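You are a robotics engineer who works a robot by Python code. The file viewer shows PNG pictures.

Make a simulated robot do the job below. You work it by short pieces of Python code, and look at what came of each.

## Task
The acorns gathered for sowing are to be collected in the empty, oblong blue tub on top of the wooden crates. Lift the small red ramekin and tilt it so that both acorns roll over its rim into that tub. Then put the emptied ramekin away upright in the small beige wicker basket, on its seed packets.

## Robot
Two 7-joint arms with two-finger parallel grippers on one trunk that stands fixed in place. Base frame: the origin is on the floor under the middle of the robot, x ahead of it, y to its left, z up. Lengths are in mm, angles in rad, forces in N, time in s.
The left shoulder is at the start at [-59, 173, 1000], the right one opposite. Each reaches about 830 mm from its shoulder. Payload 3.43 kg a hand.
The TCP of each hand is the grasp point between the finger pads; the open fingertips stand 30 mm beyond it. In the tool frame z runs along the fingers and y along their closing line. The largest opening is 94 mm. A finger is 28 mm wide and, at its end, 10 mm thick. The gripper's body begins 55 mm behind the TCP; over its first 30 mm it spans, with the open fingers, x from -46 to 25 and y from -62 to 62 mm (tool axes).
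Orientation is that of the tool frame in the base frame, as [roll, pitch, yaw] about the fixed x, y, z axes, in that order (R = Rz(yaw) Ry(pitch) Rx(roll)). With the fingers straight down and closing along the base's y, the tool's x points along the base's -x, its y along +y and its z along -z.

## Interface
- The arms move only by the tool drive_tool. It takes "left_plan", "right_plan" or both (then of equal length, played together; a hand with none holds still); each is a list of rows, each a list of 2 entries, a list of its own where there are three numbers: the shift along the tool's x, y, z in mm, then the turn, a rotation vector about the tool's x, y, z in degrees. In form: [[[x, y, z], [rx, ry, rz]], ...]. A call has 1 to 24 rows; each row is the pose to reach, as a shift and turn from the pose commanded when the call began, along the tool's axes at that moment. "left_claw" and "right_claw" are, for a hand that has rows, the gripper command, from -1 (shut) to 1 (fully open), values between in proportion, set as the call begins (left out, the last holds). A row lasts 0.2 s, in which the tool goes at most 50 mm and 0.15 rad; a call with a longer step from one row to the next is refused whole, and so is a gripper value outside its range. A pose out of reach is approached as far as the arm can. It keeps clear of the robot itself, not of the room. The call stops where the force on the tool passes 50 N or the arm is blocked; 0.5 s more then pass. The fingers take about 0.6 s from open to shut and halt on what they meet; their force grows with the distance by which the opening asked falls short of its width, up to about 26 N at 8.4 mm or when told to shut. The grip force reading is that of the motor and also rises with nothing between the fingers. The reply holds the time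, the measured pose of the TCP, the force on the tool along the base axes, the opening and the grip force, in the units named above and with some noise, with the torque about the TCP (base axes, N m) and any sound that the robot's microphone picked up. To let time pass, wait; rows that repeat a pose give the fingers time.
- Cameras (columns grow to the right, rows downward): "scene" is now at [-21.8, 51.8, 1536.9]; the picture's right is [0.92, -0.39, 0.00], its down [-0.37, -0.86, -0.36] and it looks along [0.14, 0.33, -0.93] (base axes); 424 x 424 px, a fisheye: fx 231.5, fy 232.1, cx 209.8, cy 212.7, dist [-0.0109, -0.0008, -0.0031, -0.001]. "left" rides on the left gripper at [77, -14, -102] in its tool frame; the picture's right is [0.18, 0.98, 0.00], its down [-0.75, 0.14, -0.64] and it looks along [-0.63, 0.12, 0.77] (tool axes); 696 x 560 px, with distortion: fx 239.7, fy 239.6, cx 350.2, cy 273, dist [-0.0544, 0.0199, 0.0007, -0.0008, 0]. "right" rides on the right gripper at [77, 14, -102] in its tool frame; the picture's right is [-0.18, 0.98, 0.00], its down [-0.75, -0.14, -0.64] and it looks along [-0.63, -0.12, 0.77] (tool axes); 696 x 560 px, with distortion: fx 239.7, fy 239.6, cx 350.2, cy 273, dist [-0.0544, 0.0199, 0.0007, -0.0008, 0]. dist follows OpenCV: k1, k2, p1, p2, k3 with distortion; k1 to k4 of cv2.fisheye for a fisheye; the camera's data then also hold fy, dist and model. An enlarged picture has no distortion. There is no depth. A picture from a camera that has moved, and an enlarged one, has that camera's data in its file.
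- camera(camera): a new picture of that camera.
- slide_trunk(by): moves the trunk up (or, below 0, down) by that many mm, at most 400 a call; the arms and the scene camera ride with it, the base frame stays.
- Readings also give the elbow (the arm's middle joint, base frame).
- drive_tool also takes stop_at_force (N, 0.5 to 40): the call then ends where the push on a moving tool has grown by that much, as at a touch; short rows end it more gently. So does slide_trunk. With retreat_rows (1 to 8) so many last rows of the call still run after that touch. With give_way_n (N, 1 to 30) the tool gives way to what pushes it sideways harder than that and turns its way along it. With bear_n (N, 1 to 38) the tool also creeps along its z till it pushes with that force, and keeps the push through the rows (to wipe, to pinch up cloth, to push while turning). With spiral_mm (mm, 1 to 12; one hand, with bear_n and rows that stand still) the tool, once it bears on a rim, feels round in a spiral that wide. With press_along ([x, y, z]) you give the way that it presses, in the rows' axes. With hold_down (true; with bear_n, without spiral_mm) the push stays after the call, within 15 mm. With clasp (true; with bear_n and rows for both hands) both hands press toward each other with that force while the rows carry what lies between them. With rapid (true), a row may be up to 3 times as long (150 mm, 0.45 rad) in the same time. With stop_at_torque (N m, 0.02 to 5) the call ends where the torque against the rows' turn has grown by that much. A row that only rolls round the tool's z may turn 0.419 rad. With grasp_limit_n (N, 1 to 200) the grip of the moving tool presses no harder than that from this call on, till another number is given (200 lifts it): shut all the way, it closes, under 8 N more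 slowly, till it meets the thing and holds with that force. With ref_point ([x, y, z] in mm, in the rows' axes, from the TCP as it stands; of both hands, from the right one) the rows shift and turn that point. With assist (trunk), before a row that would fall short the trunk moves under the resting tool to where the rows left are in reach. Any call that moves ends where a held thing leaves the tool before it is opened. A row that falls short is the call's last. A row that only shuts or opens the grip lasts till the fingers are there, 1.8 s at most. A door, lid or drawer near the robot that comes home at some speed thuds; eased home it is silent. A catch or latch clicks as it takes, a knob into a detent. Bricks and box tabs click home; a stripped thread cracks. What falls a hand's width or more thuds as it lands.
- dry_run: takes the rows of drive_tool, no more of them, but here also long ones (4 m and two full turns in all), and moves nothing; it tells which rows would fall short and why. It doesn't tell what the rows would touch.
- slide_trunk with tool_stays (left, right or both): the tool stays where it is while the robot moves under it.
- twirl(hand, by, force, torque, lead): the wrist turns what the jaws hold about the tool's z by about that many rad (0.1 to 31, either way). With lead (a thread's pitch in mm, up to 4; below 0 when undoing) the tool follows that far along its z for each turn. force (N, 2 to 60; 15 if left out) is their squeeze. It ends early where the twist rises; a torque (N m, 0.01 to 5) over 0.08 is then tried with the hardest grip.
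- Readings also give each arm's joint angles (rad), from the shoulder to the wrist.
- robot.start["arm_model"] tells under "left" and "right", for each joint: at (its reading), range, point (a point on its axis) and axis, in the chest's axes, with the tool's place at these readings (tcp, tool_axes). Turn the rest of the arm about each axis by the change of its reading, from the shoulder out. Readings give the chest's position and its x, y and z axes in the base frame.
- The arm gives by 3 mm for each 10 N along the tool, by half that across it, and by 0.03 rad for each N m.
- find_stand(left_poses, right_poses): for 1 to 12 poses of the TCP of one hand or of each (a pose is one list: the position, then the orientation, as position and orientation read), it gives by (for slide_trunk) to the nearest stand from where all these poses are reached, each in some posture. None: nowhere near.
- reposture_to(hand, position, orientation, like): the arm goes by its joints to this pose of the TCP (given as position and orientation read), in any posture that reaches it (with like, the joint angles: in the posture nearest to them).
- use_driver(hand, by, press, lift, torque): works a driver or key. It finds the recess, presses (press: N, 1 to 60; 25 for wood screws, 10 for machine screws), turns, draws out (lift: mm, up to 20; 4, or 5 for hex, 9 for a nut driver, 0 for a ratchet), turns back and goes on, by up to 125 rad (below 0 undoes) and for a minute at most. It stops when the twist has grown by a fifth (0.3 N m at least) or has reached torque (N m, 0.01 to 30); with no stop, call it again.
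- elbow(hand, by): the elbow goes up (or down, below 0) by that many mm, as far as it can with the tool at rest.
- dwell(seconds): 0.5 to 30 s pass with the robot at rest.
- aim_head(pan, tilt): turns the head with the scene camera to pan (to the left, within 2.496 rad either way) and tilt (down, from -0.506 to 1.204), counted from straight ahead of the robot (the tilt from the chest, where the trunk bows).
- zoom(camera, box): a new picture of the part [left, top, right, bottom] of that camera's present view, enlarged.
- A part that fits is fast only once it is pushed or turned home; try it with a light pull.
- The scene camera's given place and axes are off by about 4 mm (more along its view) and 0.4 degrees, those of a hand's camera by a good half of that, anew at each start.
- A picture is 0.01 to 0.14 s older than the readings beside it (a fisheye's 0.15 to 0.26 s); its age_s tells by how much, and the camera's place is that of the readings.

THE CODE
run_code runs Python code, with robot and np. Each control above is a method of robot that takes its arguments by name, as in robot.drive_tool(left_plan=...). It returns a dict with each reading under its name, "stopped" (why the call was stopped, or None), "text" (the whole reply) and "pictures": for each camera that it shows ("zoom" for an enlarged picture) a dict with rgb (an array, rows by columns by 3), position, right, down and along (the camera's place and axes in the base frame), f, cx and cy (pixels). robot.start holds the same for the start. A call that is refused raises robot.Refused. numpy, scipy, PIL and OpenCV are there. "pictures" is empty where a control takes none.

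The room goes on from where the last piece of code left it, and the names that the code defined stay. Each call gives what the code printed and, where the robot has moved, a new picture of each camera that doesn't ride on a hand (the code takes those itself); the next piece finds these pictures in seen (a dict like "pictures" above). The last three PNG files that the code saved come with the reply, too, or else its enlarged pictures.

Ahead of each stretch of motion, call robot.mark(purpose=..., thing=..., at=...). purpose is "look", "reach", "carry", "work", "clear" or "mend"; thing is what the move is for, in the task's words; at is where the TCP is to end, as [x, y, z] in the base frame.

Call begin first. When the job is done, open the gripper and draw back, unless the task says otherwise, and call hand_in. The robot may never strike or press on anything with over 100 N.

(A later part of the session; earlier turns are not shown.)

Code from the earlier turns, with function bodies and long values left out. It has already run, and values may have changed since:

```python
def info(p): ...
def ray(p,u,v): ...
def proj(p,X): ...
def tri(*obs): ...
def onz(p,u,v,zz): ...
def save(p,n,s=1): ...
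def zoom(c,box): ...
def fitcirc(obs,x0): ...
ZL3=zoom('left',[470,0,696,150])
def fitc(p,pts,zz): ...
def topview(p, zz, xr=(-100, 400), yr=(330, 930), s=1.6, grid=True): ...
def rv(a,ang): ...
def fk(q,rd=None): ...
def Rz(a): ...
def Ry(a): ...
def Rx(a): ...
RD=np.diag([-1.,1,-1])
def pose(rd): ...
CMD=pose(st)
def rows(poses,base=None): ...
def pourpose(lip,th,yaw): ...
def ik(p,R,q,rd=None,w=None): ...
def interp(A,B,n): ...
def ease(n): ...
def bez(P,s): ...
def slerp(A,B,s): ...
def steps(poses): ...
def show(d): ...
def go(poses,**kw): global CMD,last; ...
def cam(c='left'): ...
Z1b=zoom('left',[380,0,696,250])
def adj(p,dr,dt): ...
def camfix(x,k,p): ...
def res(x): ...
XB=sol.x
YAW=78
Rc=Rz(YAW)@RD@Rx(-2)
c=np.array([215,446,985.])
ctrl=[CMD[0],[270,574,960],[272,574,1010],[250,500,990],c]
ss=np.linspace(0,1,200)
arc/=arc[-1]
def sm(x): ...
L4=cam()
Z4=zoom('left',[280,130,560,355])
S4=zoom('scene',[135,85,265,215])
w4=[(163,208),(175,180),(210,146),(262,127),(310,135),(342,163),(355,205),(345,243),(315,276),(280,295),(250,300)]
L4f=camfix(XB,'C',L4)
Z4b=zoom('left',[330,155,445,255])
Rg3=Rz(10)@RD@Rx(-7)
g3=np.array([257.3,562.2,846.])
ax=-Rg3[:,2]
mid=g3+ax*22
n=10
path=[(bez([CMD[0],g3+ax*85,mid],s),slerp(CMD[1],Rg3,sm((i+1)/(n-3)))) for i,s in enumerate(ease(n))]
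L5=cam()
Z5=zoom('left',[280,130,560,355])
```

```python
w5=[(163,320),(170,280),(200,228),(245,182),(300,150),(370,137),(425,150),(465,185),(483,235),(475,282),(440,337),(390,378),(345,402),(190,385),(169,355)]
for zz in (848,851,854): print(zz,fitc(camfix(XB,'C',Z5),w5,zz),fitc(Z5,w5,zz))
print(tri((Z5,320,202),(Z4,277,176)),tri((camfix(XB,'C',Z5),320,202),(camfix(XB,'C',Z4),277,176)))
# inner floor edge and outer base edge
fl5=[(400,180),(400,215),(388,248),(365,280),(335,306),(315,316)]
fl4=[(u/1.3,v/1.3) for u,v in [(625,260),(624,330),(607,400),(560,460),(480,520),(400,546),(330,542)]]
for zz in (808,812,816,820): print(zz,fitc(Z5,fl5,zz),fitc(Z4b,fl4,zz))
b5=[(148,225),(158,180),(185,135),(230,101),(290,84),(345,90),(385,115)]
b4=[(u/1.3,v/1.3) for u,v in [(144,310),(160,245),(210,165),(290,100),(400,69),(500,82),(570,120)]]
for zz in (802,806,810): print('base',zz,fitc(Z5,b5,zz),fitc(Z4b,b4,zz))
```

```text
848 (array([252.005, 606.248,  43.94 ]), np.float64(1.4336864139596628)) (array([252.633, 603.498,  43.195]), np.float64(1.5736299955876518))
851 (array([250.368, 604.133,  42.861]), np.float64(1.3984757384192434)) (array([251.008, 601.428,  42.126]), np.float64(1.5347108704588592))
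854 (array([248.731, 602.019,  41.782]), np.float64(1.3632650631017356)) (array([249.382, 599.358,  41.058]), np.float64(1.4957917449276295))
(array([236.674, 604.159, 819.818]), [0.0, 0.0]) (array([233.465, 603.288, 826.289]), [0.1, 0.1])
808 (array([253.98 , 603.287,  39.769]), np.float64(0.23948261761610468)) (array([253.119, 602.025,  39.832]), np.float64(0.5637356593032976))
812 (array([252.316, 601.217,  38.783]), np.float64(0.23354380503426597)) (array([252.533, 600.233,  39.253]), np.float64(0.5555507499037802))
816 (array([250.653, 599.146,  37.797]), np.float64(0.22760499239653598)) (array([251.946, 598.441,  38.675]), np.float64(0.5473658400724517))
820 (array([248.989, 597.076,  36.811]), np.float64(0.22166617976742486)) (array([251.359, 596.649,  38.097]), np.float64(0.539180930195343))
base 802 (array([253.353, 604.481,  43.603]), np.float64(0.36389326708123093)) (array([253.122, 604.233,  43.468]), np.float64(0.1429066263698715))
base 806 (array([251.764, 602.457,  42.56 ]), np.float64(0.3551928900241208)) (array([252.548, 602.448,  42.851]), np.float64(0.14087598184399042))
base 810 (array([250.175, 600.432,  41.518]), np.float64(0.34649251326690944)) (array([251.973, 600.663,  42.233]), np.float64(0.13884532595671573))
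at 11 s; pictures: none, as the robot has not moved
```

```python
Rg3=Rz(10)@RD@Rx(-3)
g3=np.array([257.7,561.6,844.5])
robot.mark(purpose='mend',thing='small red ramekin',at=g3.tolist())
go(interp(CMD,(g3,Rg3),5),stop_at_force=4)
Z6=zoom('left',[280,130,560,355]); save(Z6,'b.png')
```

```text
steps (np.float64(4.685027709950238), 0.013962634015954645)
time_s: 12.6
left_position: [258.6, 561.9, 846.4]
left_orientation: [3.085, -0.002, -2.972]
left_wrist_force: [-1.1, 0.1, -0.9]
left_moment: [0.02, 0.02, 0.01]
left_finger_gap: 24.1
left_grip_force: 0.1
left_joint angles: [0.7, 0.386, -0.138, 1.527, -0.159, 0.845, -0.586]
left_elbow: [87.8, 369.9, 1213.4]
left joints allow a turn about the tool's z of: [2.618, -4.363]
trunk travel left (down, up): [-277.0, 59.0]
chest position: [-87.4, 0.3, 1004.1]
chest axes: [[0.9893, 0.0, -0.1458], [0.0, 1.0, -0.0001], [0.1458, 0.0001, 0.9893]]
head pan, tilt: [1.166, 1.201]
at 13 s; pictures: scene, b.png
```

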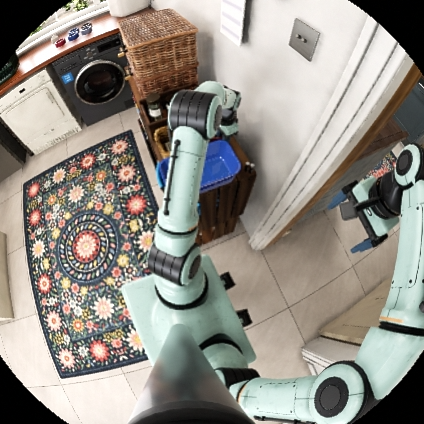

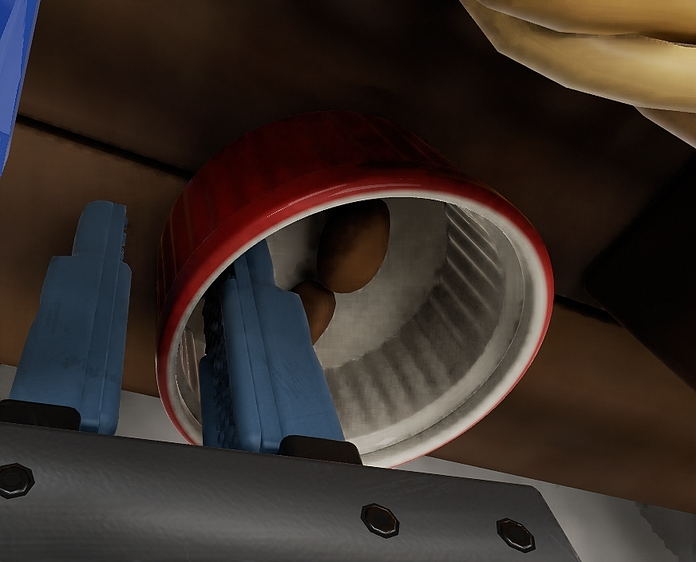

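```python
g3=g3+np.array([-0.2,1.2,0])
robot.mark(purpose='mend',thing='small red ramekin',at=g3.tolist())
go([(g3,Rg3)]*2,left_claw=-1)
Z7=zoom('left',[280,130,560,355]); save(Z7,'a.png')
if 3<last['left_finger_gap']<12:
    up=g3+[0,0,16]
    robot.mark(purpose='carry',thing='small red ramekin',at=up.tolist())
    go([(g3+(up-g3)*s,Rg3) for s in ease(4)])
    Z8=zoom('left',[280,130,560,355]); save(Z8,'b.png')
    S8=zoom('scene',[190,90,260,160]); save(S8,'c.png',2)
```

```text
steps (np.float64(1.216552506059687), 1.095885573491057e-17)
time_s: 13.0
left_position: [258.7, 562.4, 846.6]
left_orientation: [3.086, -0.002, -2.972]
left_wrist_force: [-0.7, -1.0, -0.2]
left_moment: [-0.03, -0.01, 0.02]
left_finger_gap: 8.7
left_grip_force: 26.5
left_joint angles: [0.702, 0.387, -0.138, 1.524, -0.155, 0.848, -0.59]
left_elbow: [87.8, 369.9, 1213.4]
left joints allow a turn about the tool's z of: [2.618, -4.363]
trunk travel left (down, up): [-277.0, 59.0]
chest position: [-87.5, 0.2, 1004.1]
chest axes: [[0.9893, 0.0, -0.1456], [0.0, 1.0, 0.0], [0.1456, 0.0, 0.9893]]
head pan, tilt: [1.166, 1.201]
steps (np.float64(5.656854249492426), 0.0)
time_s: 14.2
left_position: [258.5, 563.9, 861.6]
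left_orientation: [3.087, -0.001, -2.972]
left_wrist_force: [0.0, -0.4, -2.3]
left_moment: [-0.07, -0.01, -0.03]
left_finger_gap: 8.7
left_grip_force: 25.9
left_joint angles: [0.698, 0.363, -0.138, 1.508, -0.155, 0.888, -0.595]
left_elbow: [82.7, 365.7, 1215.4]
left joints allow a turn about the tool's z of: [2.618, -4.363]
trunk travel left (down, up): [-277.0, 59.0]
chest position: [-87.3, 0.3, 1004.1]
chest axes: [[0.9893, 0.0, -0.1458], [0.0, 1.0, -0.0001], [0.1458, 0.0001, 0.9893]]
head pan, tilt: [1.166, 1.201]
at 14 s; pictures: scene, a.png, b.png, c.png
```

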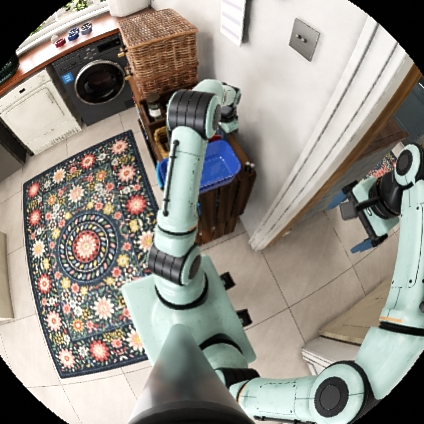

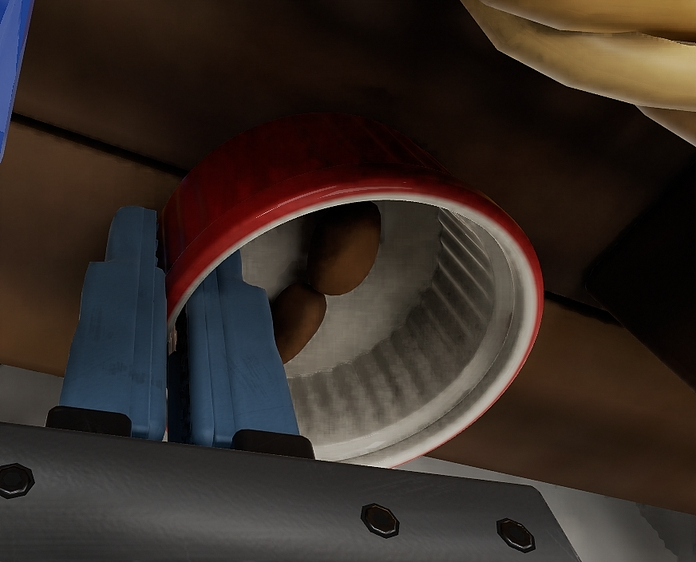

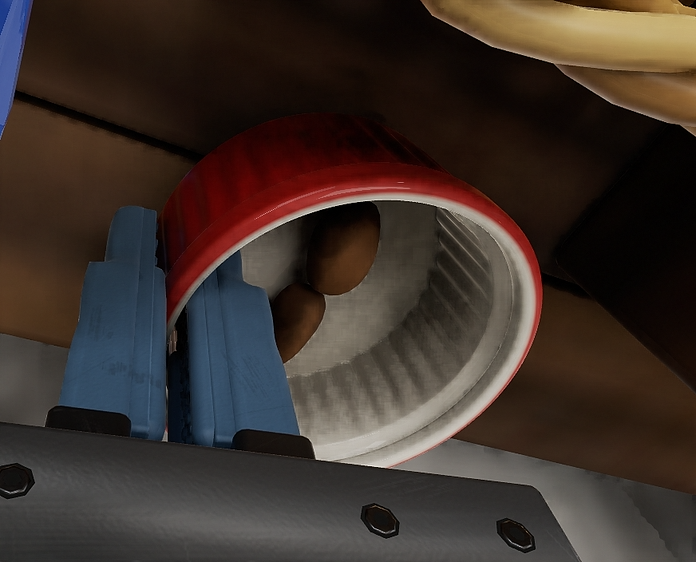

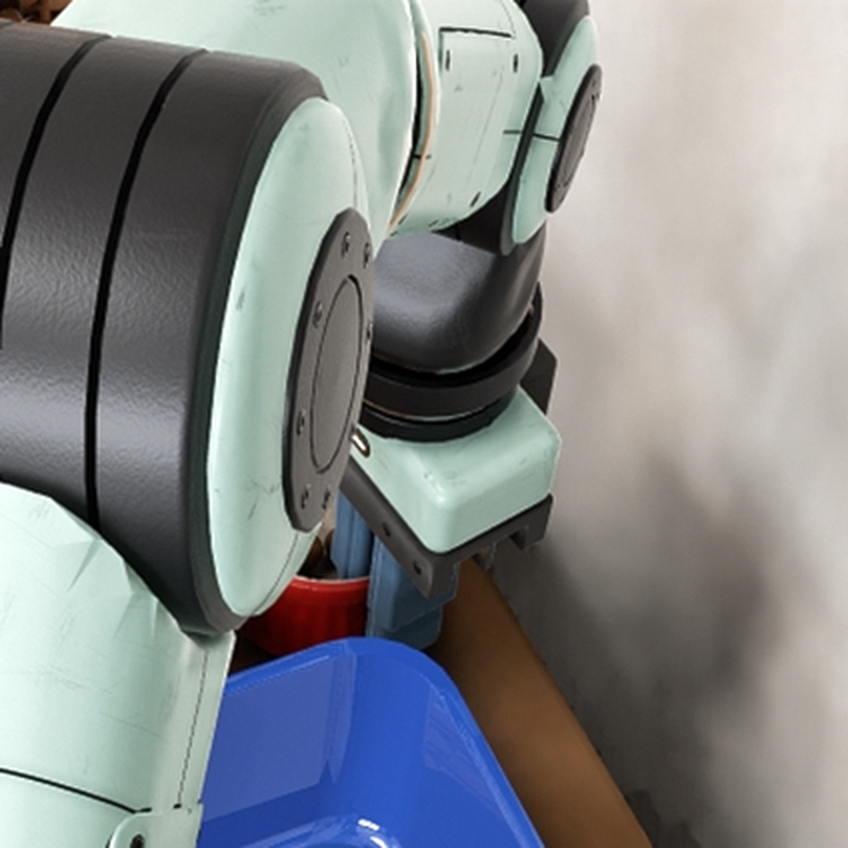

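```python
def rpose(pt,ref,yaw,th):
    F=Rz(yaw-90)@Ry(-th)@Rz(90)@RD     # ramekin frame, z toward its base
    return np.array(pt,float)-F@np.array(ref,float),F@Rx(-3)
LIP=[0,84,-4.5]; BASE=[0,39.5,40.5]
c,Rc=rpose([160,455,912],BASE,YAW,0); print(c)
ctrl=[CMD[0],[258,563,945],[262,566,985],[240,500,960],c]
PP=np.array([bez(ctrl,s) for s in ss]); arc=np.r_[0,np.cumsum(np.linalg.norm(np.diff(PP,axis=0),axis=1))]; arc/=arc[-1]
n=21
path=[(bez(ctrl,np.interp(a,arc,ss)),slerp(CMD[1],Rc,sm(((i+1)/n-0.31)/0.69))) for i,a in enumerate(ease(n))]
for p,R in path: print(p.round(),(p+R@Rx(3)@np.array(BASE)).round())
print(steps(path),robot.dry_run(left_plan=rows(path))['text'])
```

```text
[198.637 446.787 952.5  ]
[258. 563. 862.] [251. 602. 821.]
[258. 563. 865.] [251. 602. 825.]
[258. 563. 871.] [251. 602. 831.]
[258. 563. 879.] [251. 602. 839.]
[258. 563. 889.] [251. 602. 849.]
[258. 563. 901.] [251. 601. 861.]
[258. 562. 914.] [251. 601. 874.]
[258. 560. 929.] [249. 599. 888.]
[256. 555. 943.] [246. 594. 903.]
[253. 546. 956.] [240. 583. 915.]
[248. 532. 962.] [231. 568. 921.]
[241. 518. 963.] [220. 551. 923.]
[234. 504. 962.] [210. 535. 922.]
[228. 491. 960.] [199. 519. 920.]
[221. 480. 958.] [190. 504. 918.]
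[215. 470. 957.] [181. 490. 916.]
[210. 462. 955.] [174. 478. 914.]
[205. 455. 954.] [168. 468. 913.]
[202. 451. 953.] [163. 461. 913.]
[199. 448. 953.] [161. 457. 912.]
[199. 447. 952.] [160. 455. 912.]
(np.float64(15.987627317262836), 0.12251236443077466) every row is in reach
at 14 s; pictures: scene
```

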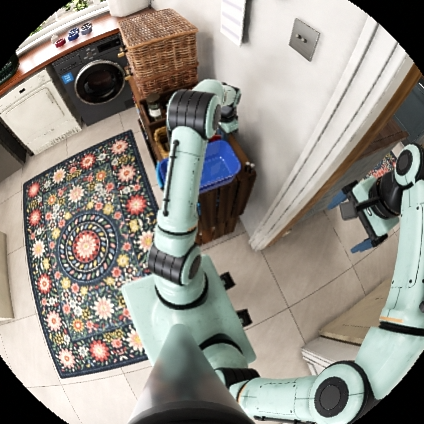

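```python
robot.mark(purpose='carry',thing='small red ramekin',at=c.round().tolist())
go(path)
L9=cam(); save(L9,'a.png')
Z9=zoom('left',[280,130,560,355]); save(Z9,'b.png')
S9=zoom('scene',[135,85,265,215]); save(S9,'c.png',2)
```

```text
steps (np.float64(15.987627317262836), 0.12251236443077466)
time_s: 19.0
left_position: [199.0, 447.2, 952.5]
left_orientation: [3.087, 0.003, -1.783]
left_wrist_force: [-0.8, -0.5, -1.2]
left_moment: [-0.02, -0.11, 0.02]
left_finger_gap: 8.8
left_grip_force: 25.9
left_joint angles: [0.513, -0.079, -0.136, 1.927, -0.283, 1.009, 0.81]
left_elbow: [-4.7, 292.5, 1298.9]
left joints allow a turn about the tool's z of: [3.84, -2.094]
trunk travel left (down, up): [-277.0, 59.0]
chest position: [-87.4, 0.3, 1004.1]
chest axes: [[0.9893, 0.0, -0.1458], [0.0, 1.0, -0.0001], [0.1458, 0.0001, 0.9893]]
head pan, tilt: [1.166, 1.201]
at 19 s; pictures: scene, a.png, b.png, c.png
```

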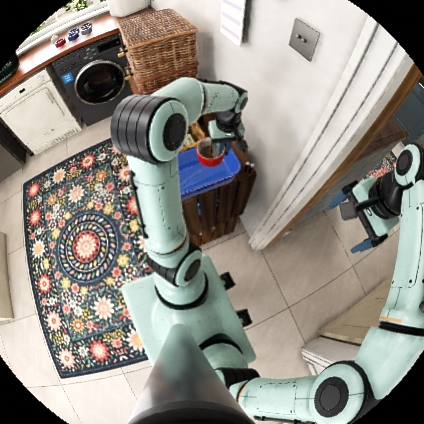

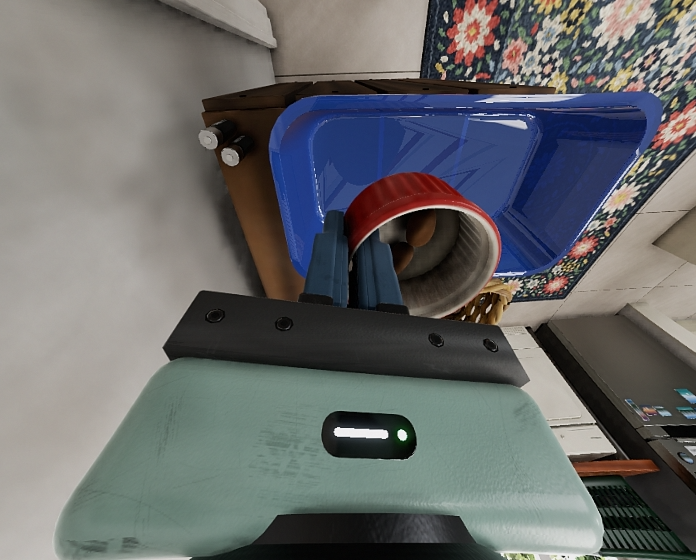

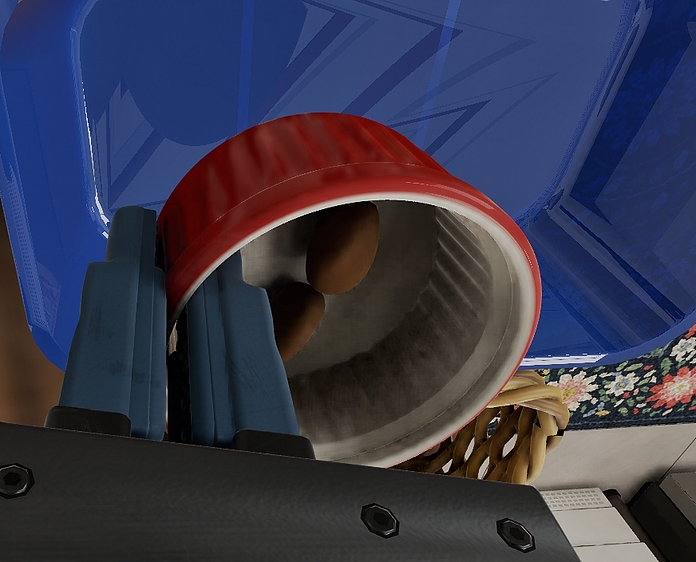

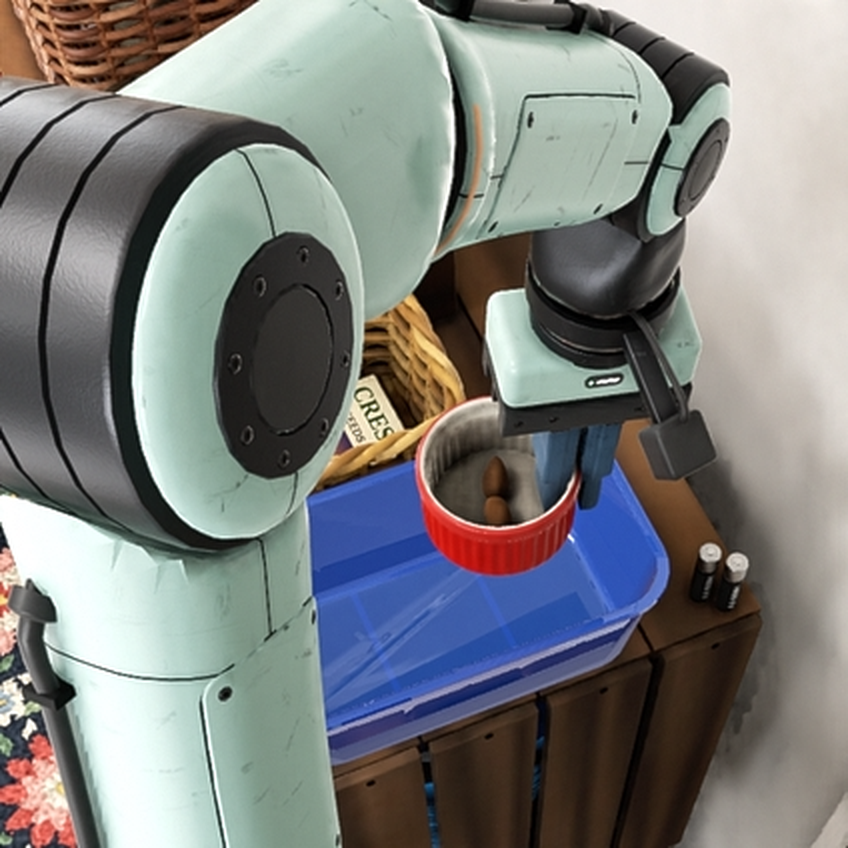

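```python
L9f=camfix(XB,'C',L9)
for zz in (875,882,890): print(zz,[onz(L9f,u,v,zz).round()[:2] for u,v in [(278,200),(610,203),(450,93),(520,276)]],[onz(camfix(XB,'S',S9),u/2,v/2,zz).round()[:2] for u,v in [(645,508),(370,475)]])
save(topview(L9f,882,xr=(-60,330),yr=(340,740),s=2),'a.png')
lip0=CMD[0]+CMD[1]@Rx(3)@np.array(LIP)
def lipat(th):
    s=sm(th/95)
    zz=np.interp(th,[0,15,30,45,60,75,90,95,100,105,110,115,120],[lip0[2],945,931,917,903,892,885,886,893,905,919,934,950])
    return [lip0[0]+(145-lip0[0])*s,lip0[1]+(455-lip0[1])*s,zz]
ths=[1.5,5,10.5,17,24,31,38,45,52,59,66,72.5,78.5,83.5,87.5,91,94,96.5,98.5,100,101,102]
pour=[rpose(lipat(t),LIP,YAW,t) for t in ths]
q=np.array(last['left_joint angles'])
an=np.linspace(0,2*np.pi,36)
ram=np.array([[44.5*np.cos(a),39.5+44.5*np.sin(a),h] for a in an for h in (-4.5,40.5)])@Rx(3).T
body=np.array([[x,y,h] for x in (-46,25) for y in (-62,62) for h in (-55,-125)])
for t,(p,R) in zip(ths,pour):
    q,e=ik(p,R,q,last); f=fk(q,last); A=p+ram@R.T; B=p+body@R.T
    print(t,p.round(),'ram',A.min(0).round(),A.max(0).round()[:2],'body',B[:,2].min().round(),q.round(2),round(e,1),f[2][3].round(),f[2][5].round())
print(steps(pour),robot.dry_run(left_plan=rows(pour))['text'])
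```

```text
875 [array([249., 442.]), array([-36., 457.]), array([129., 377.]), array([ 10., 540.])] [array([253., 449.]), array([109., 537.])]
882 [array([247., 439.]), array([-26., 454.]), array([132., 377.]), array([ 17., 533.])] [array([250., 445.]), array([107., 532.])]
890 [array([245., 436.]), array([-16., 450.]), array([135., 376.]), array([ 26., 525.])] [array([247., 440.]), array([106., 526.])]
1.5 [199. 447. 954.] ram [116. 410. 911.] [206. 499.] body 1007.0 [ 0.52 -0.09 -0.15  1.94 -0.26  0.99  0.78] 0.0 [ -12.  292. 1298.] [ 204.  446. 1158.]
5 [199. 447. 956.] ram [116. 410. 908.] [208. 499.] body 1009.0 [ 0.52 -0.12 -0.17  1.96 -0.2   0.95  0.73] 0.0 [ -19.  288. 1301.] [ 192.  448. 1161.]
10.5 [199. 447. 959.] ram [117. 409. 904.] [212. 499.] body 1006.0 [ 0.51 -0.16 -0.22  1.99 -0.1   0.88  0.62] 0.0 [ -31.  284. 1304.] [ 173.  452. 1163.]
17 [199. 446. 963.] ram [118. 407. 900.] [216. 499.] body 1002.0 [ 0.49 -0.2  -0.29  2.03  0.03  0.82  0.49] 0.0 [ -44.  279. 1306.] [ 150.  457. 1162.]
24 [198. 446. 967.] ram [120. 406. 896.] [220. 499.] body 996.0 [ 0.45 -0.24 -0.39  2.08  0.18  0.77  0.32] 0.0 [ -58.  277. 1307.] [ 126.  462. 1158.]
31 [196. 446. 969.] ram [123. 405. 892.] [222. 498.] body 989.0 [ 0.39 -0.27 -0.5   2.12  0.34  0.73  0.14] 0.0 [ -71.  278. 1306.] [ 102.  466. 1150.]
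38 [194. 447. 972.] ram [125. 404. 888.] [223. 498.] body 981.0 [ 0.3  -0.3  -0.64  2.16  0.5   0.71 -0.05] 0.0 [ -86.  282. 1304.] [  79.  471. 1140.]
45 [191. 447. 973.] ram [128. 403. 885.] [224. 497.] body 973.0 [ 0.2  -0.34 -0.79  2.2   0.66  0.71 -0.24] 0.0 [-101.  289. 1300.] [  57.  475. 1126.]
52 [187. 447. 974.] ram [131. 402. 883.] [223. 497.] body 963.0 [ 0.07 -0.38 -0.96  2.23  0.79  0.73 -0.42] 0.0 [-118.  300. 1292.] [  35.  480. 1108.]
59 [182. 448. 974.] ram [134. 402. 881.] [220. 497.] body 953.0 [-0.07 -0.45 -1.13  2.26  0.87  0.74 -0.56] 0.0 [-141.  314. 1280.] [  16.  483. 1088.]
66 [176. 449. 974.] ram [136. 401. 880.] [216. 497.] body 943.0 [-0.2  -0.55 -1.27  2.28  0.91  0.74 -0.67] 0.0 [-169.  331. 1260.] [  -3.  487. 1067.]
72.5 [170. 450. 973.] ram [138. 401. 880.] [212. 497.] body 934.0 [-0.29 -0.65 -1.37  2.29  0.93  0.75 -0.76] 0.0 [-197.  346. 1237.] [ -18.  490. 1044.]
78.5 [163. 451. 972.] ram [139. 401. 881.] [207. 497.] body 926.0 [-0.35 -0.75 -1.45  2.29  0.93  0.77 -0.83] 0.0 [-220.  357. 1212.] [ -31.  493. 1023.]
83.5 [158. 452. 971.] ram [138. 402. 883.] [203. 498.] body 919.0 [-0.4  -0.83 -1.5   2.29  0.93  0.79 -0.87] 0.0 [-237.  365. 1190.] [ -40.  494. 1005.]
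87.5 [152. 453. 970.] ram [137. 402. 884.] [200. 498.] body 913.0 [-0.43 -0.9  -1.54  2.29  0.92  0.82 -0.91] 0.0 [-249.  371. 1172.] [-47. 496. 990.]
91 [148. 454. 969.] ram [135. 402. 885.] [197. 499.] body 909.0 [-0.45 -0.95 -1.57  2.28  0.92  0.84 -0.94] 0.0 [-259.  374. 1156.] [-53. 497. 976.]
94 [144. 455. 970.] ram [132. 403. 886.] [196. 499.] body 906.0 [-0.46 -1.   -1.59  2.27  0.91  0.87 -0.95] 0.0 [-266.  377. 1144.] [-57. 498. 966.]
96.5 [140. 456. 972.] ram [130. 403. 888.] [194. 499.] body 903.0 [-0.47 -1.03 -1.6   2.27  0.91  0.89 -0.97] 0.0 [-271.  377. 1134.] [-60. 499. 960.]
98.5 [137. 457. 975.] ram [127. 404. 891.] [193. 500.] body 901.0 [-0.47 -1.05 -1.61  2.26  0.9   0.91 -0.97] 0.0 [-275.  378. 1128.] [-62. 499. 955.]
100 [135. 457. 977.] ram [126. 404. 893.] [193. 500.] body 900.0 [-0.47 -1.07 -1.61  2.26  0.9   0.92 -0.98] 0.0 [-278.  378. 1122.] [-64. 499. 952.]
101 [134. 457. 979.] ram [124. 404. 895.] [192. 500.] body 900.0 [-0.47 -1.08 -1.61  2.26  0.9   0.93 -0.98] 0.0 [-280.  377. 1120.] [-65. 500. 950.]
102 [132. 458. 981.] ram [123. 404. 898.] [192. 500.] body 900.0 [-0.47 -1.09 -1.61  2.26  0.91  0.94 -0.98] 0.0 [-282.  377. 1117.] [-66. 500. 949.]
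(np.float64(6.606880803032377), 0.12217304763960318) every row is in reach
at 19 s; pictures: scene, a.png
```

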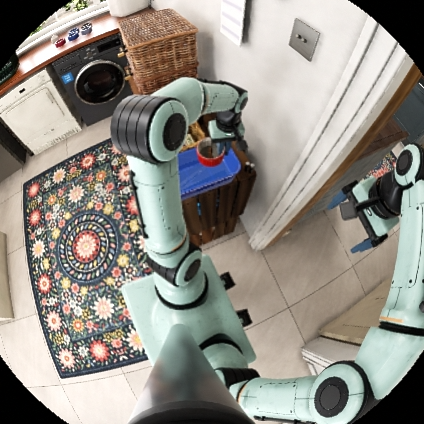

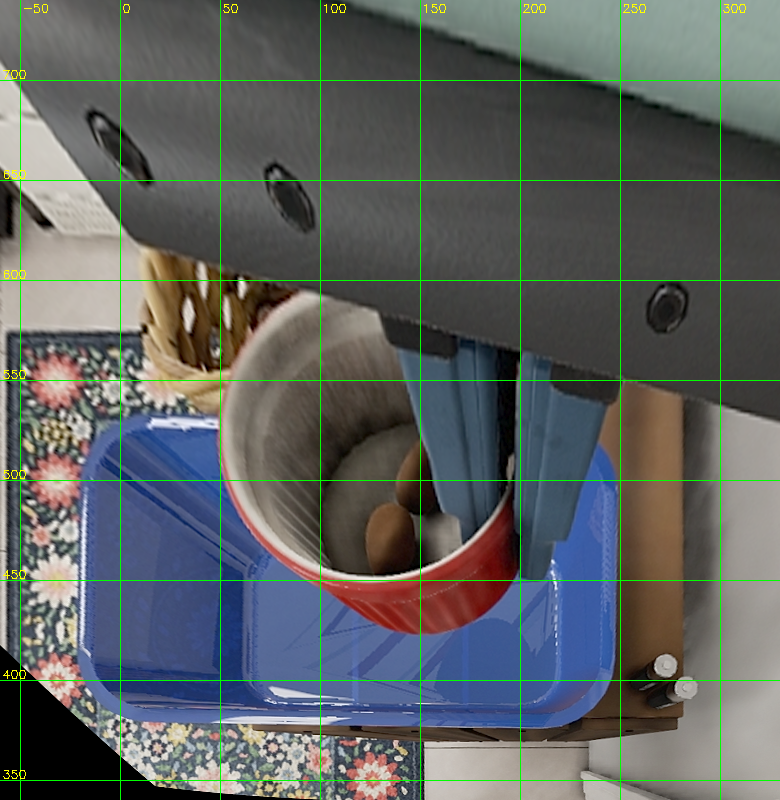

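```python
robot.mark(purpose='work',thing='small red ramekin: tilt the acorns into the blue tub',at=pour[-1][0].round().tolist())
go(pour)
L10=cam(); save(L10,'a.png')
Z10=zoom('left',[280,130,560,355]); save(Z10,'b.png')
S10=zoom('scene',[125,85,265,225]); save(S10,'c.png',2)
```

```text
steps (np.float64(6.606880803032377), 0.12217304763960318)
time_s: 23.8
left_position: [130.2, 457.3, 980.4]
left_orientation: [-1.415, 0.003, -1.78]
left_wrist_force: [-0.3, -0.1, -2.8]
left_moment: [0.01, 0.1, -0.01]
left_finger_gap: 8.8
left_grip_force: 25.7
left_joint angles: [-0.55, -0.733, -1.861, 2.257, 1.159, 1.272, -1.197]
left_elbow: [-202.5, 387.1, 1191.6]
left joints allow a turn about the tool's z of: [2.443, -4.189]
trunk travel left (down, up): [-277.0, 59.0]
chest position: [-87.4, 0.3, 1003.8]
chest axes: [[0.9893, 0.0, -0.146], [0.0, 1.0, -0.0001], [0.146, 0.0001, 0.9893]]
head pan, tilt: [1.166, 1.201]
at 24 s; pictures: scene, a.png, b.png, c.png
```

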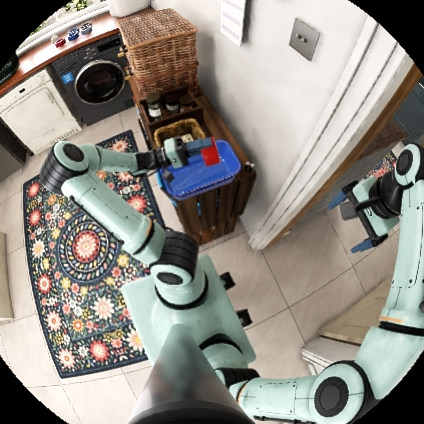

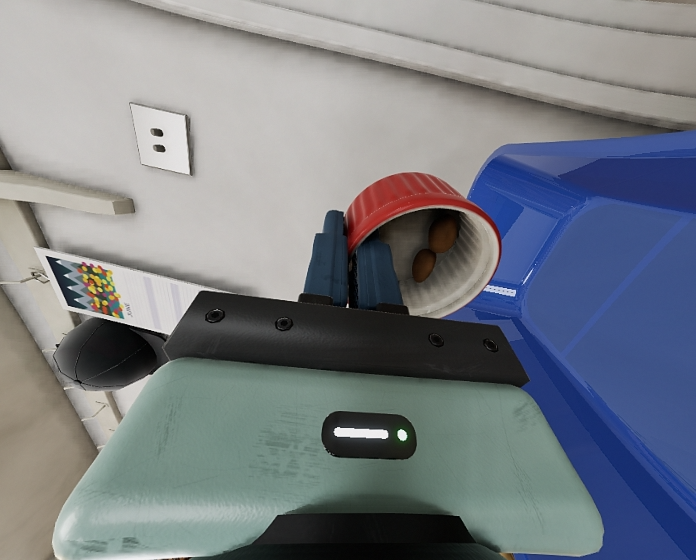

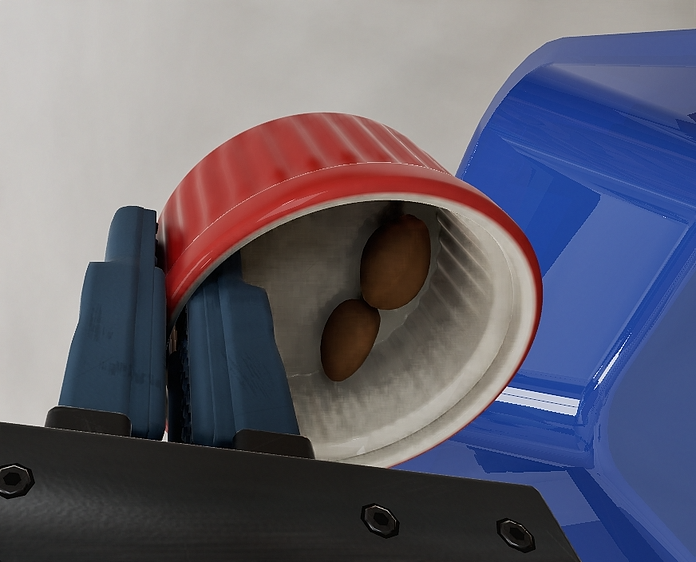

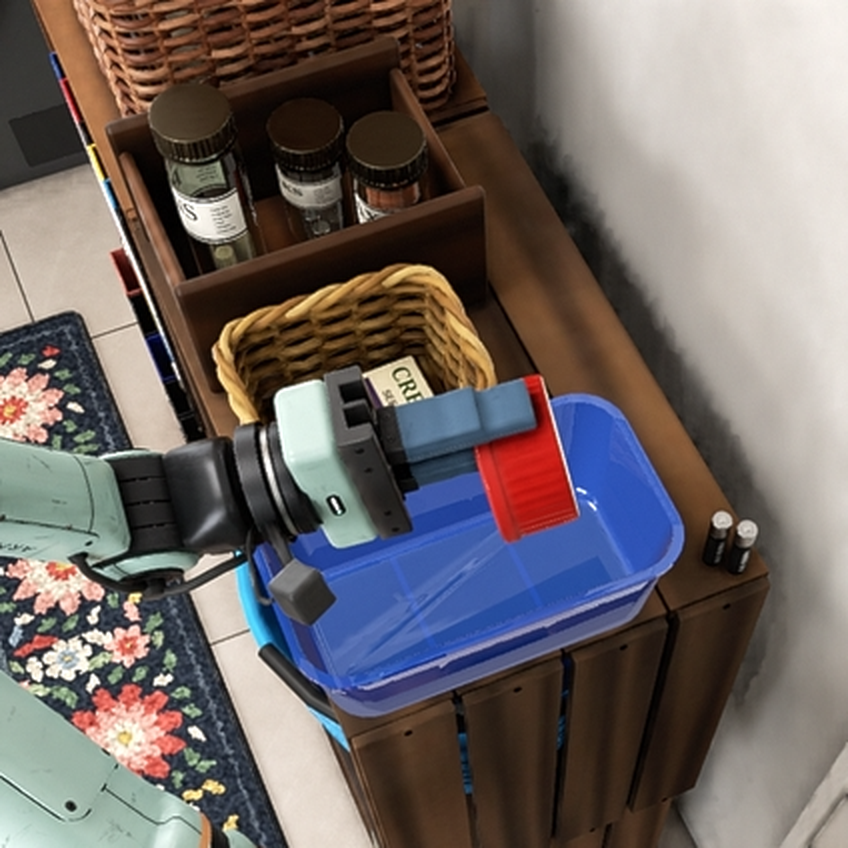

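```python
def lipat2(th):
    return [np.interp(th,[102,122,140],[145,133,125]),np.interp(th,[102,122],[455,452]),np.interp(th,[102,110,120,130,140],[897.8,915,937,960,985])]
ths2=[103,105,107.5,110,112.5,115,117.5,119.5,121,122]
pour2=[rpose(lipat2(t),LIP,YAW,t) for t in ths2]
d=robot.dry_run(left_plan=rows(pour2)); print(d['text'])
if d['text']=='every row is in reach':
    robot.mark(purpose='work',thing='small red ramekin: tilt the acorns into the blue tub',at=pour2[-1][0].round().tolist())
    go(pour2)
    L11=cam(); save(L11,'a.png')
    Z11=zoom('left',[280,130,560,355]); save(Z11,'b.png')
    S11=zoom('scene',[125,85,265,225]); save(S11,'c.png',2)
```

```text
every row is in reach
steps (np.float64(6.758827653977371), 0.04363323129985833)
time_s: 26.3
left_position: [95.1, 459.8, 1015.7]
left_orientation: [-1.059, 0.001, -1.782]
left_wrist_force: [-0.7, 0.9, -1.7]
left_moment: [0.03, 0.1, 0.0]
left_finger_gap: 8.8
left_grip_force: 25.5
left_joint angles: [-0.557, -0.935, -1.866, 2.234, 1.134, 1.477, -1.206]
left_elbow: [-247.4, 396.2, 1142.8]
left joints allow a turn about the tool's z of: [2.094, -4.363]
trunk travel left (down, up): [-277.0, 59.0]
chest position: [-87.5, 0.3, 1003.7]
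chest axes: [[0.9893, 0.0, -0.146], [0.0, 1.0, -0.0001], [0.146, 0.0001, 0.9893]]
head pan, tilt: [1.166, 1.201]
heard: thud
at 26 s; pictures: scene, a.png, b.png, c.png
```

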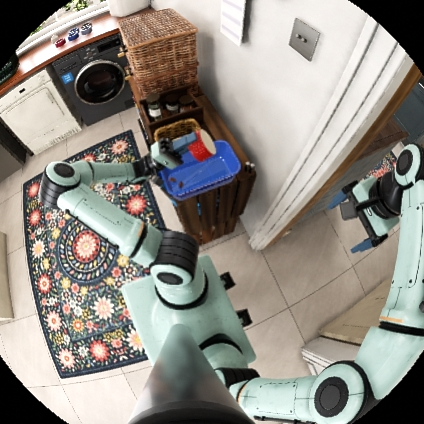

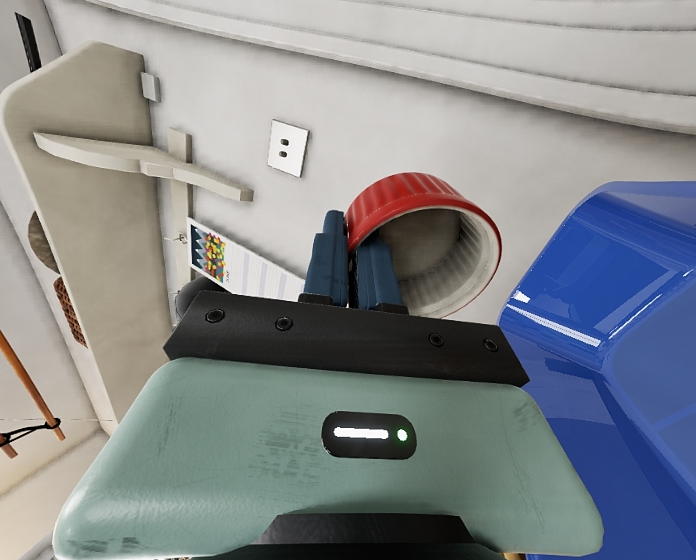

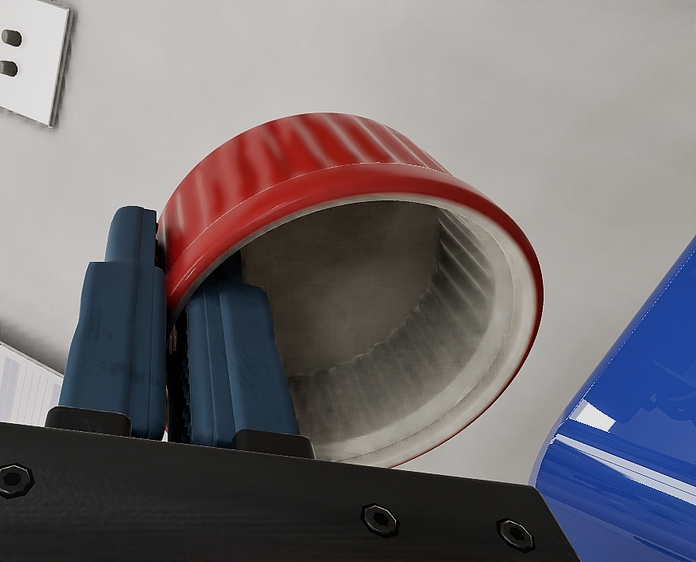

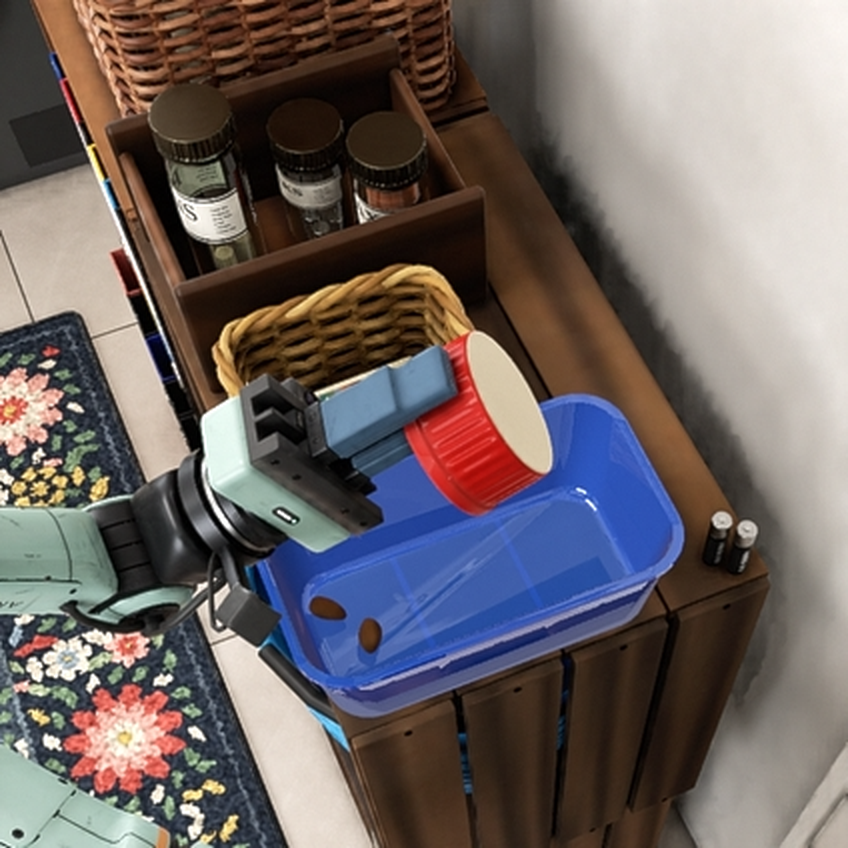

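```python
save(topview(camfix(XB,'S',S11),884,xr=(-20,330),yr=(420,800),s=2.2),'a.png')
YP=88
e,Re=rpose([94,607.5,905],BASE,YP,0); print(e)
n=24; back=[]
q=np.array(last['left_joint angles'])
for i,a in enumerate(ease(n)):
    t=(i+1)/n
    th=122*(1-a); sy=sm((t-0.3)/0.7); yaw=YAW+(YP-YAW)*sy
    R=rpose([0,0,0],BASE,yaw,th)[1]
    p=np.array([CMD[0][0]+(e[0]-CMD[0][0])*a,CMD[0][1]+(e[1]-CMD[0][1])*sy,CMD[0][2]+(e[2]-CMD[0][2])*sm((t-0.45)/0.55)])
    back.append((p,R))
    q,er=ik(p,R,q,last); f=fk(q,last); A=p+ram@R.T; B=p+body@R.T
    print(round(th),p.round(),'ram',A.min(0).round(),A.max(0).round()[:2],'body',B[:,2].min().round(),q.round(2),round(er,1),f[2][3].round(),f[2][5].round())
print(steps(back),robot.dry_run(left_plan=rows(back))['text'])
```

```text
[133.476 606.121 945.5  ]
121 [  93.  460. 1015.] ram [ 85. 405. 941.] [172. 501.] body 901.0 [-0.54 -0.93 -1.87  2.24  1.13  1.48 -1.2 ] 0.0 [-247.  393. 1145.] [-83. 498. 917.]
120 [  94.  460. 1015.] ram [ 86. 405. 940.] [171. 501.] body 903.0 [-0.53 -0.91 -1.86  2.24  1.13  1.47 -1.2 ] 0.0 [-245.  390. 1152.] [-85. 498. 922.]
117 [  95.  460. 1015.] ram [ 87. 406. 939.] [170. 501.] body 907.0 [-0.51 -0.87 -1.85  2.24  1.13  1.46 -1.18] 0.0 [-241.  386. 1163.] [-88. 499. 931.]
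114 [  96.  460. 1015.] ram [ 88. 406. 937.] [168. 502.] body 913.0 [-0.48 -0.83 -1.84  2.25  1.13  1.44 -1.16] 0.0 [-234.  380. 1177.] [-92. 500. 942.]
109 [  97.  460. 1015.] ram [ 89. 406. 935.] [165. 502.] body 920.0 [-0.44 -0.76 -1.82  2.25  1.13  1.42 -1.14] 0.0 [-224.  372. 1195.] [-95. 501. 957.]
104 [  99.  460. 1015.] ram [ 90. 407. 933.] [161. 503.] body 930.0 [-0.38 -0.69 -1.79  2.25  1.13  1.41 -1.11] 0.0 [-211.  362. 1215.] [-98. 502. 976.]
98 [ 101.  460. 1015.] ram [ 91. 407. 931.] [157. 504.] body 942.0 [-0.31 -0.6  -1.75  2.25  1.13  1.39 -1.07] 0.0 [-192.  349. 1237.] [-99. 503. 997.]
92 [ 103.  461. 1015.] ram [ 91. 409. 931.] [153. 506.] body 955.0 [-0.22 -0.5  -1.69  2.25  1.13  1.38 -1.03] 0.0 [-168.  335. 1258.] [ -97.  504. 1021.]
84 [ 106.  465. 1015.] ram [ 87. 414. 928.] [151. 510.] body 962.0 [-0.1  -0.4  -1.59  2.23  1.12  1.37 -0.98] 0.0 [-140.  320. 1277.] [ -93.  506. 1046.]
77 [ 108.  471. 1015.] ram [ 82. 422. 924.] [151. 518.] body 971.0 [ 0.06 -0.34 -1.43  2.2   1.09  1.33 -0.9 ] 0.0 [-120.  306. 1289.] [ -85.  510. 1072.]
69 [ 111.  479. 1015.] ram [ 75. 431. 922.] [152. 527.] body 981.0 [ 0.21 -0.33 -1.25  2.16  1.02  1.24 -0.78] 0.0 [-114.  292. 1296.] [ -73.  514. 1099.]
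61 [ 113.  489. 1014.] ram [ 68. 443. 921.] [152. 537.] body 990.0 [ 0.31 -0.33 -1.1   2.11  0.92  1.15 -0.65] 0.0 [-108.  284. 1300.] [ -58.  520. 1122.]
53 [ 116.  501. 1010.] ram [ 62. 455. 919.] [152. 549.] body 998.0 [ 0.38 -0.31 -0.99  2.06  0.82  1.08 -0.51] 0.0 [ -98.  280. 1303.] [ -39.  526. 1142.]
45 [ 119.  513. 1005.] ram [ 56. 468. 917.] [151. 562.] body 1004.0 [ 0.43 -0.27 -0.89  2.    0.7   1.03 -0.38] 0.0 [ -84.  281. 1304.] [ -18.  533. 1157.]
38 [121. 526. 999.] ram [ 52. 482. 915.] [150. 574.] body 1009.0 [ 0.46 -0.23 -0.82  1.94  0.59  1.   -0.24] 0.0 [ -69.  285. 1304.] [   5.  541. 1167.]
31 [123. 538. 991.] ram [ 49. 496. 914.] [148. 587.] body 1011.0 [ 0.48 -0.17 -0.76  1.88  0.47  0.99 -0.11] 0.0 [ -52.  291. 1302.] [  29.  549. 1173.]
24 [126. 551. 984.] ram [ 47. 509. 913.] [147. 600.] body 1013.0 [ 0.49 -0.12 -0.73  1.82  0.37  0.99  0.  ] 0.0 [ -35.  299. 1297.] [  53.  559. 1175.]
18 [128. 564. 976.] ram [ 46. 521. 911.] [145. 611.] body 1013.0 [ 0.49 -0.05 -0.71  1.75  0.28  1.    0.1 ] 0.0 [ -17.  308. 1292.] [  75.  568. 1174.]
13 [129. 575. 968.] ram [ 47. 533. 910.] [143. 622.] body 1012.0 [ 0.49  0.01 -0.71  1.69  0.21  1.02  0.18] 0.0 [   1.  317. 1284.] [  95.  578. 1170.]
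8 [131. 585. 961.] ram [ 47. 543. 909.] [142. 632.] body 1010.0 [ 0.48  0.07 -0.71  1.64  0.16  1.05  0.23] 0.0 [  17.  325. 1276.] [ 112.  586. 1165.]
5 [132. 594. 955.] ram [ 48. 551. 908.] [140. 640.] body 1008.0 [ 0.48  0.13 -0.72  1.59  0.13  1.07  0.27] 0.0 [  32.  331. 1268.] [ 126.  594. 1160.]
2 [133. 600. 950.] ram [ 49. 558. 906.] [139. 647.] body 1004.0 [ 0.48  0.17 -0.73  1.55  0.12  1.09  0.29] 0.0 [  43.  336. 1261.] [ 136.  600. 1155.]
1 [133. 605. 947.] ram [ 49. 562. 905.] [139. 651.] body 999.0 [ 0.49  0.2  -0.73  1.52  0.11  1.11  0.3 ] 0.0 [  49.  339. 1257.] [ 142.  604. 1151.]
0 [133. 606. 946.] ram [ 50. 563. 905.] [138. 652.] body 997.0 [ 0.49  0.21 -0.73  1.51  0.11  1.11  0.31] 0.0 [  52.  341. 1255.] [ 144.  606. 1150.]
(np.float64(15.162630560052461), 0.13961243320394787) every row is in reach
at 26 s; pictures: scene, a.png
```

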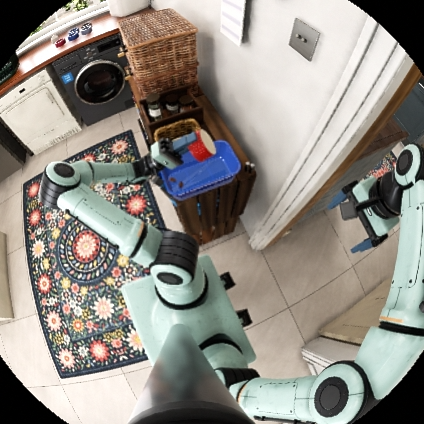

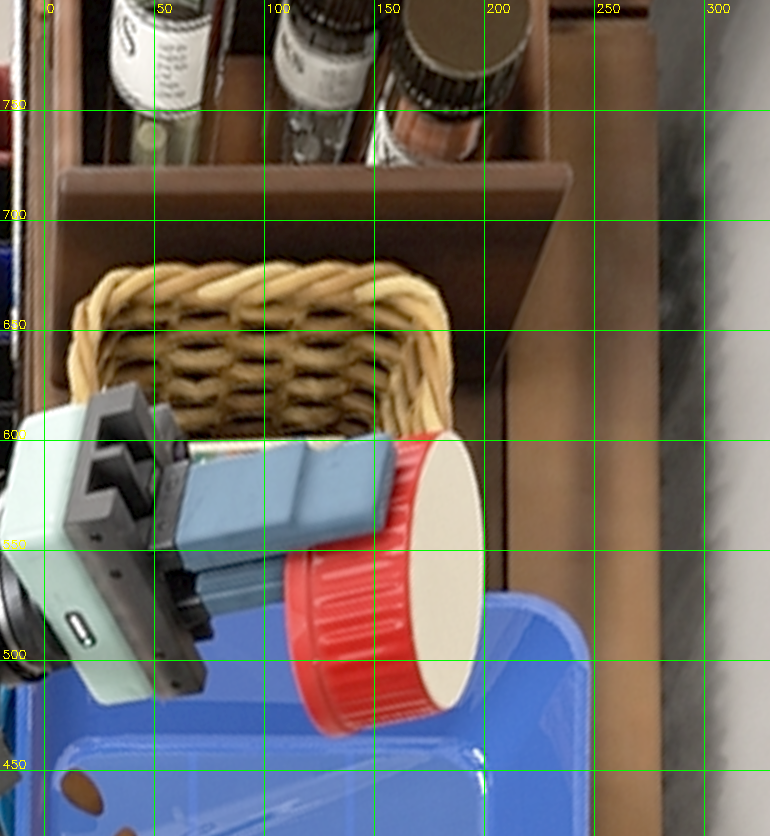

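```python
robot.mark(purpose='carry',thing='emptied red ramekin to the small beige wicker basket',at=[133,606,872])
go(back)
L12=cam(); save(L12,'a.png')
Z12=zoom('left',[260,110,580,365]); save(Z12,'b.png')
S12=zoom('scene',[140,85,250,195]); save(S12,'c.png',2)
```

```text
steps (np.float64(15.162630560052461), 0.13961243320394787)
time_s: 31.7
left_position: [133.6, 607.8, 945.9]
left_orientation: [3.093, 0.005, -1.61]
left_wrist_force: [-0.2, -0.5, -2.5]
left_moment: [0.03, -0.05, 0.0]
left_finger_gap: 8.8
left_grip_force: 25.8
left_joint angles: [0.555, 0.199, -0.644, 1.506, 0.08, 1.108, 0.326]
left_elbow: [44.8, 344.6, 1256.0]
left joints allow a turn about the tool's z of: [3.316, -3.316]
trunk travel left (down, up): [-277.0, 59.0]
chest position: [-87.6, 0.3, 1003.5]
chest axes: [[0.9892, 0.0, -0.1462], [0.0, 1.0, -0.0001], [0.1462, 0.0001, 0.9892]]
head pan, tilt: [1.166, 1.201]
at 32 s; pictures: scene, a.png, b.png, c.png
```

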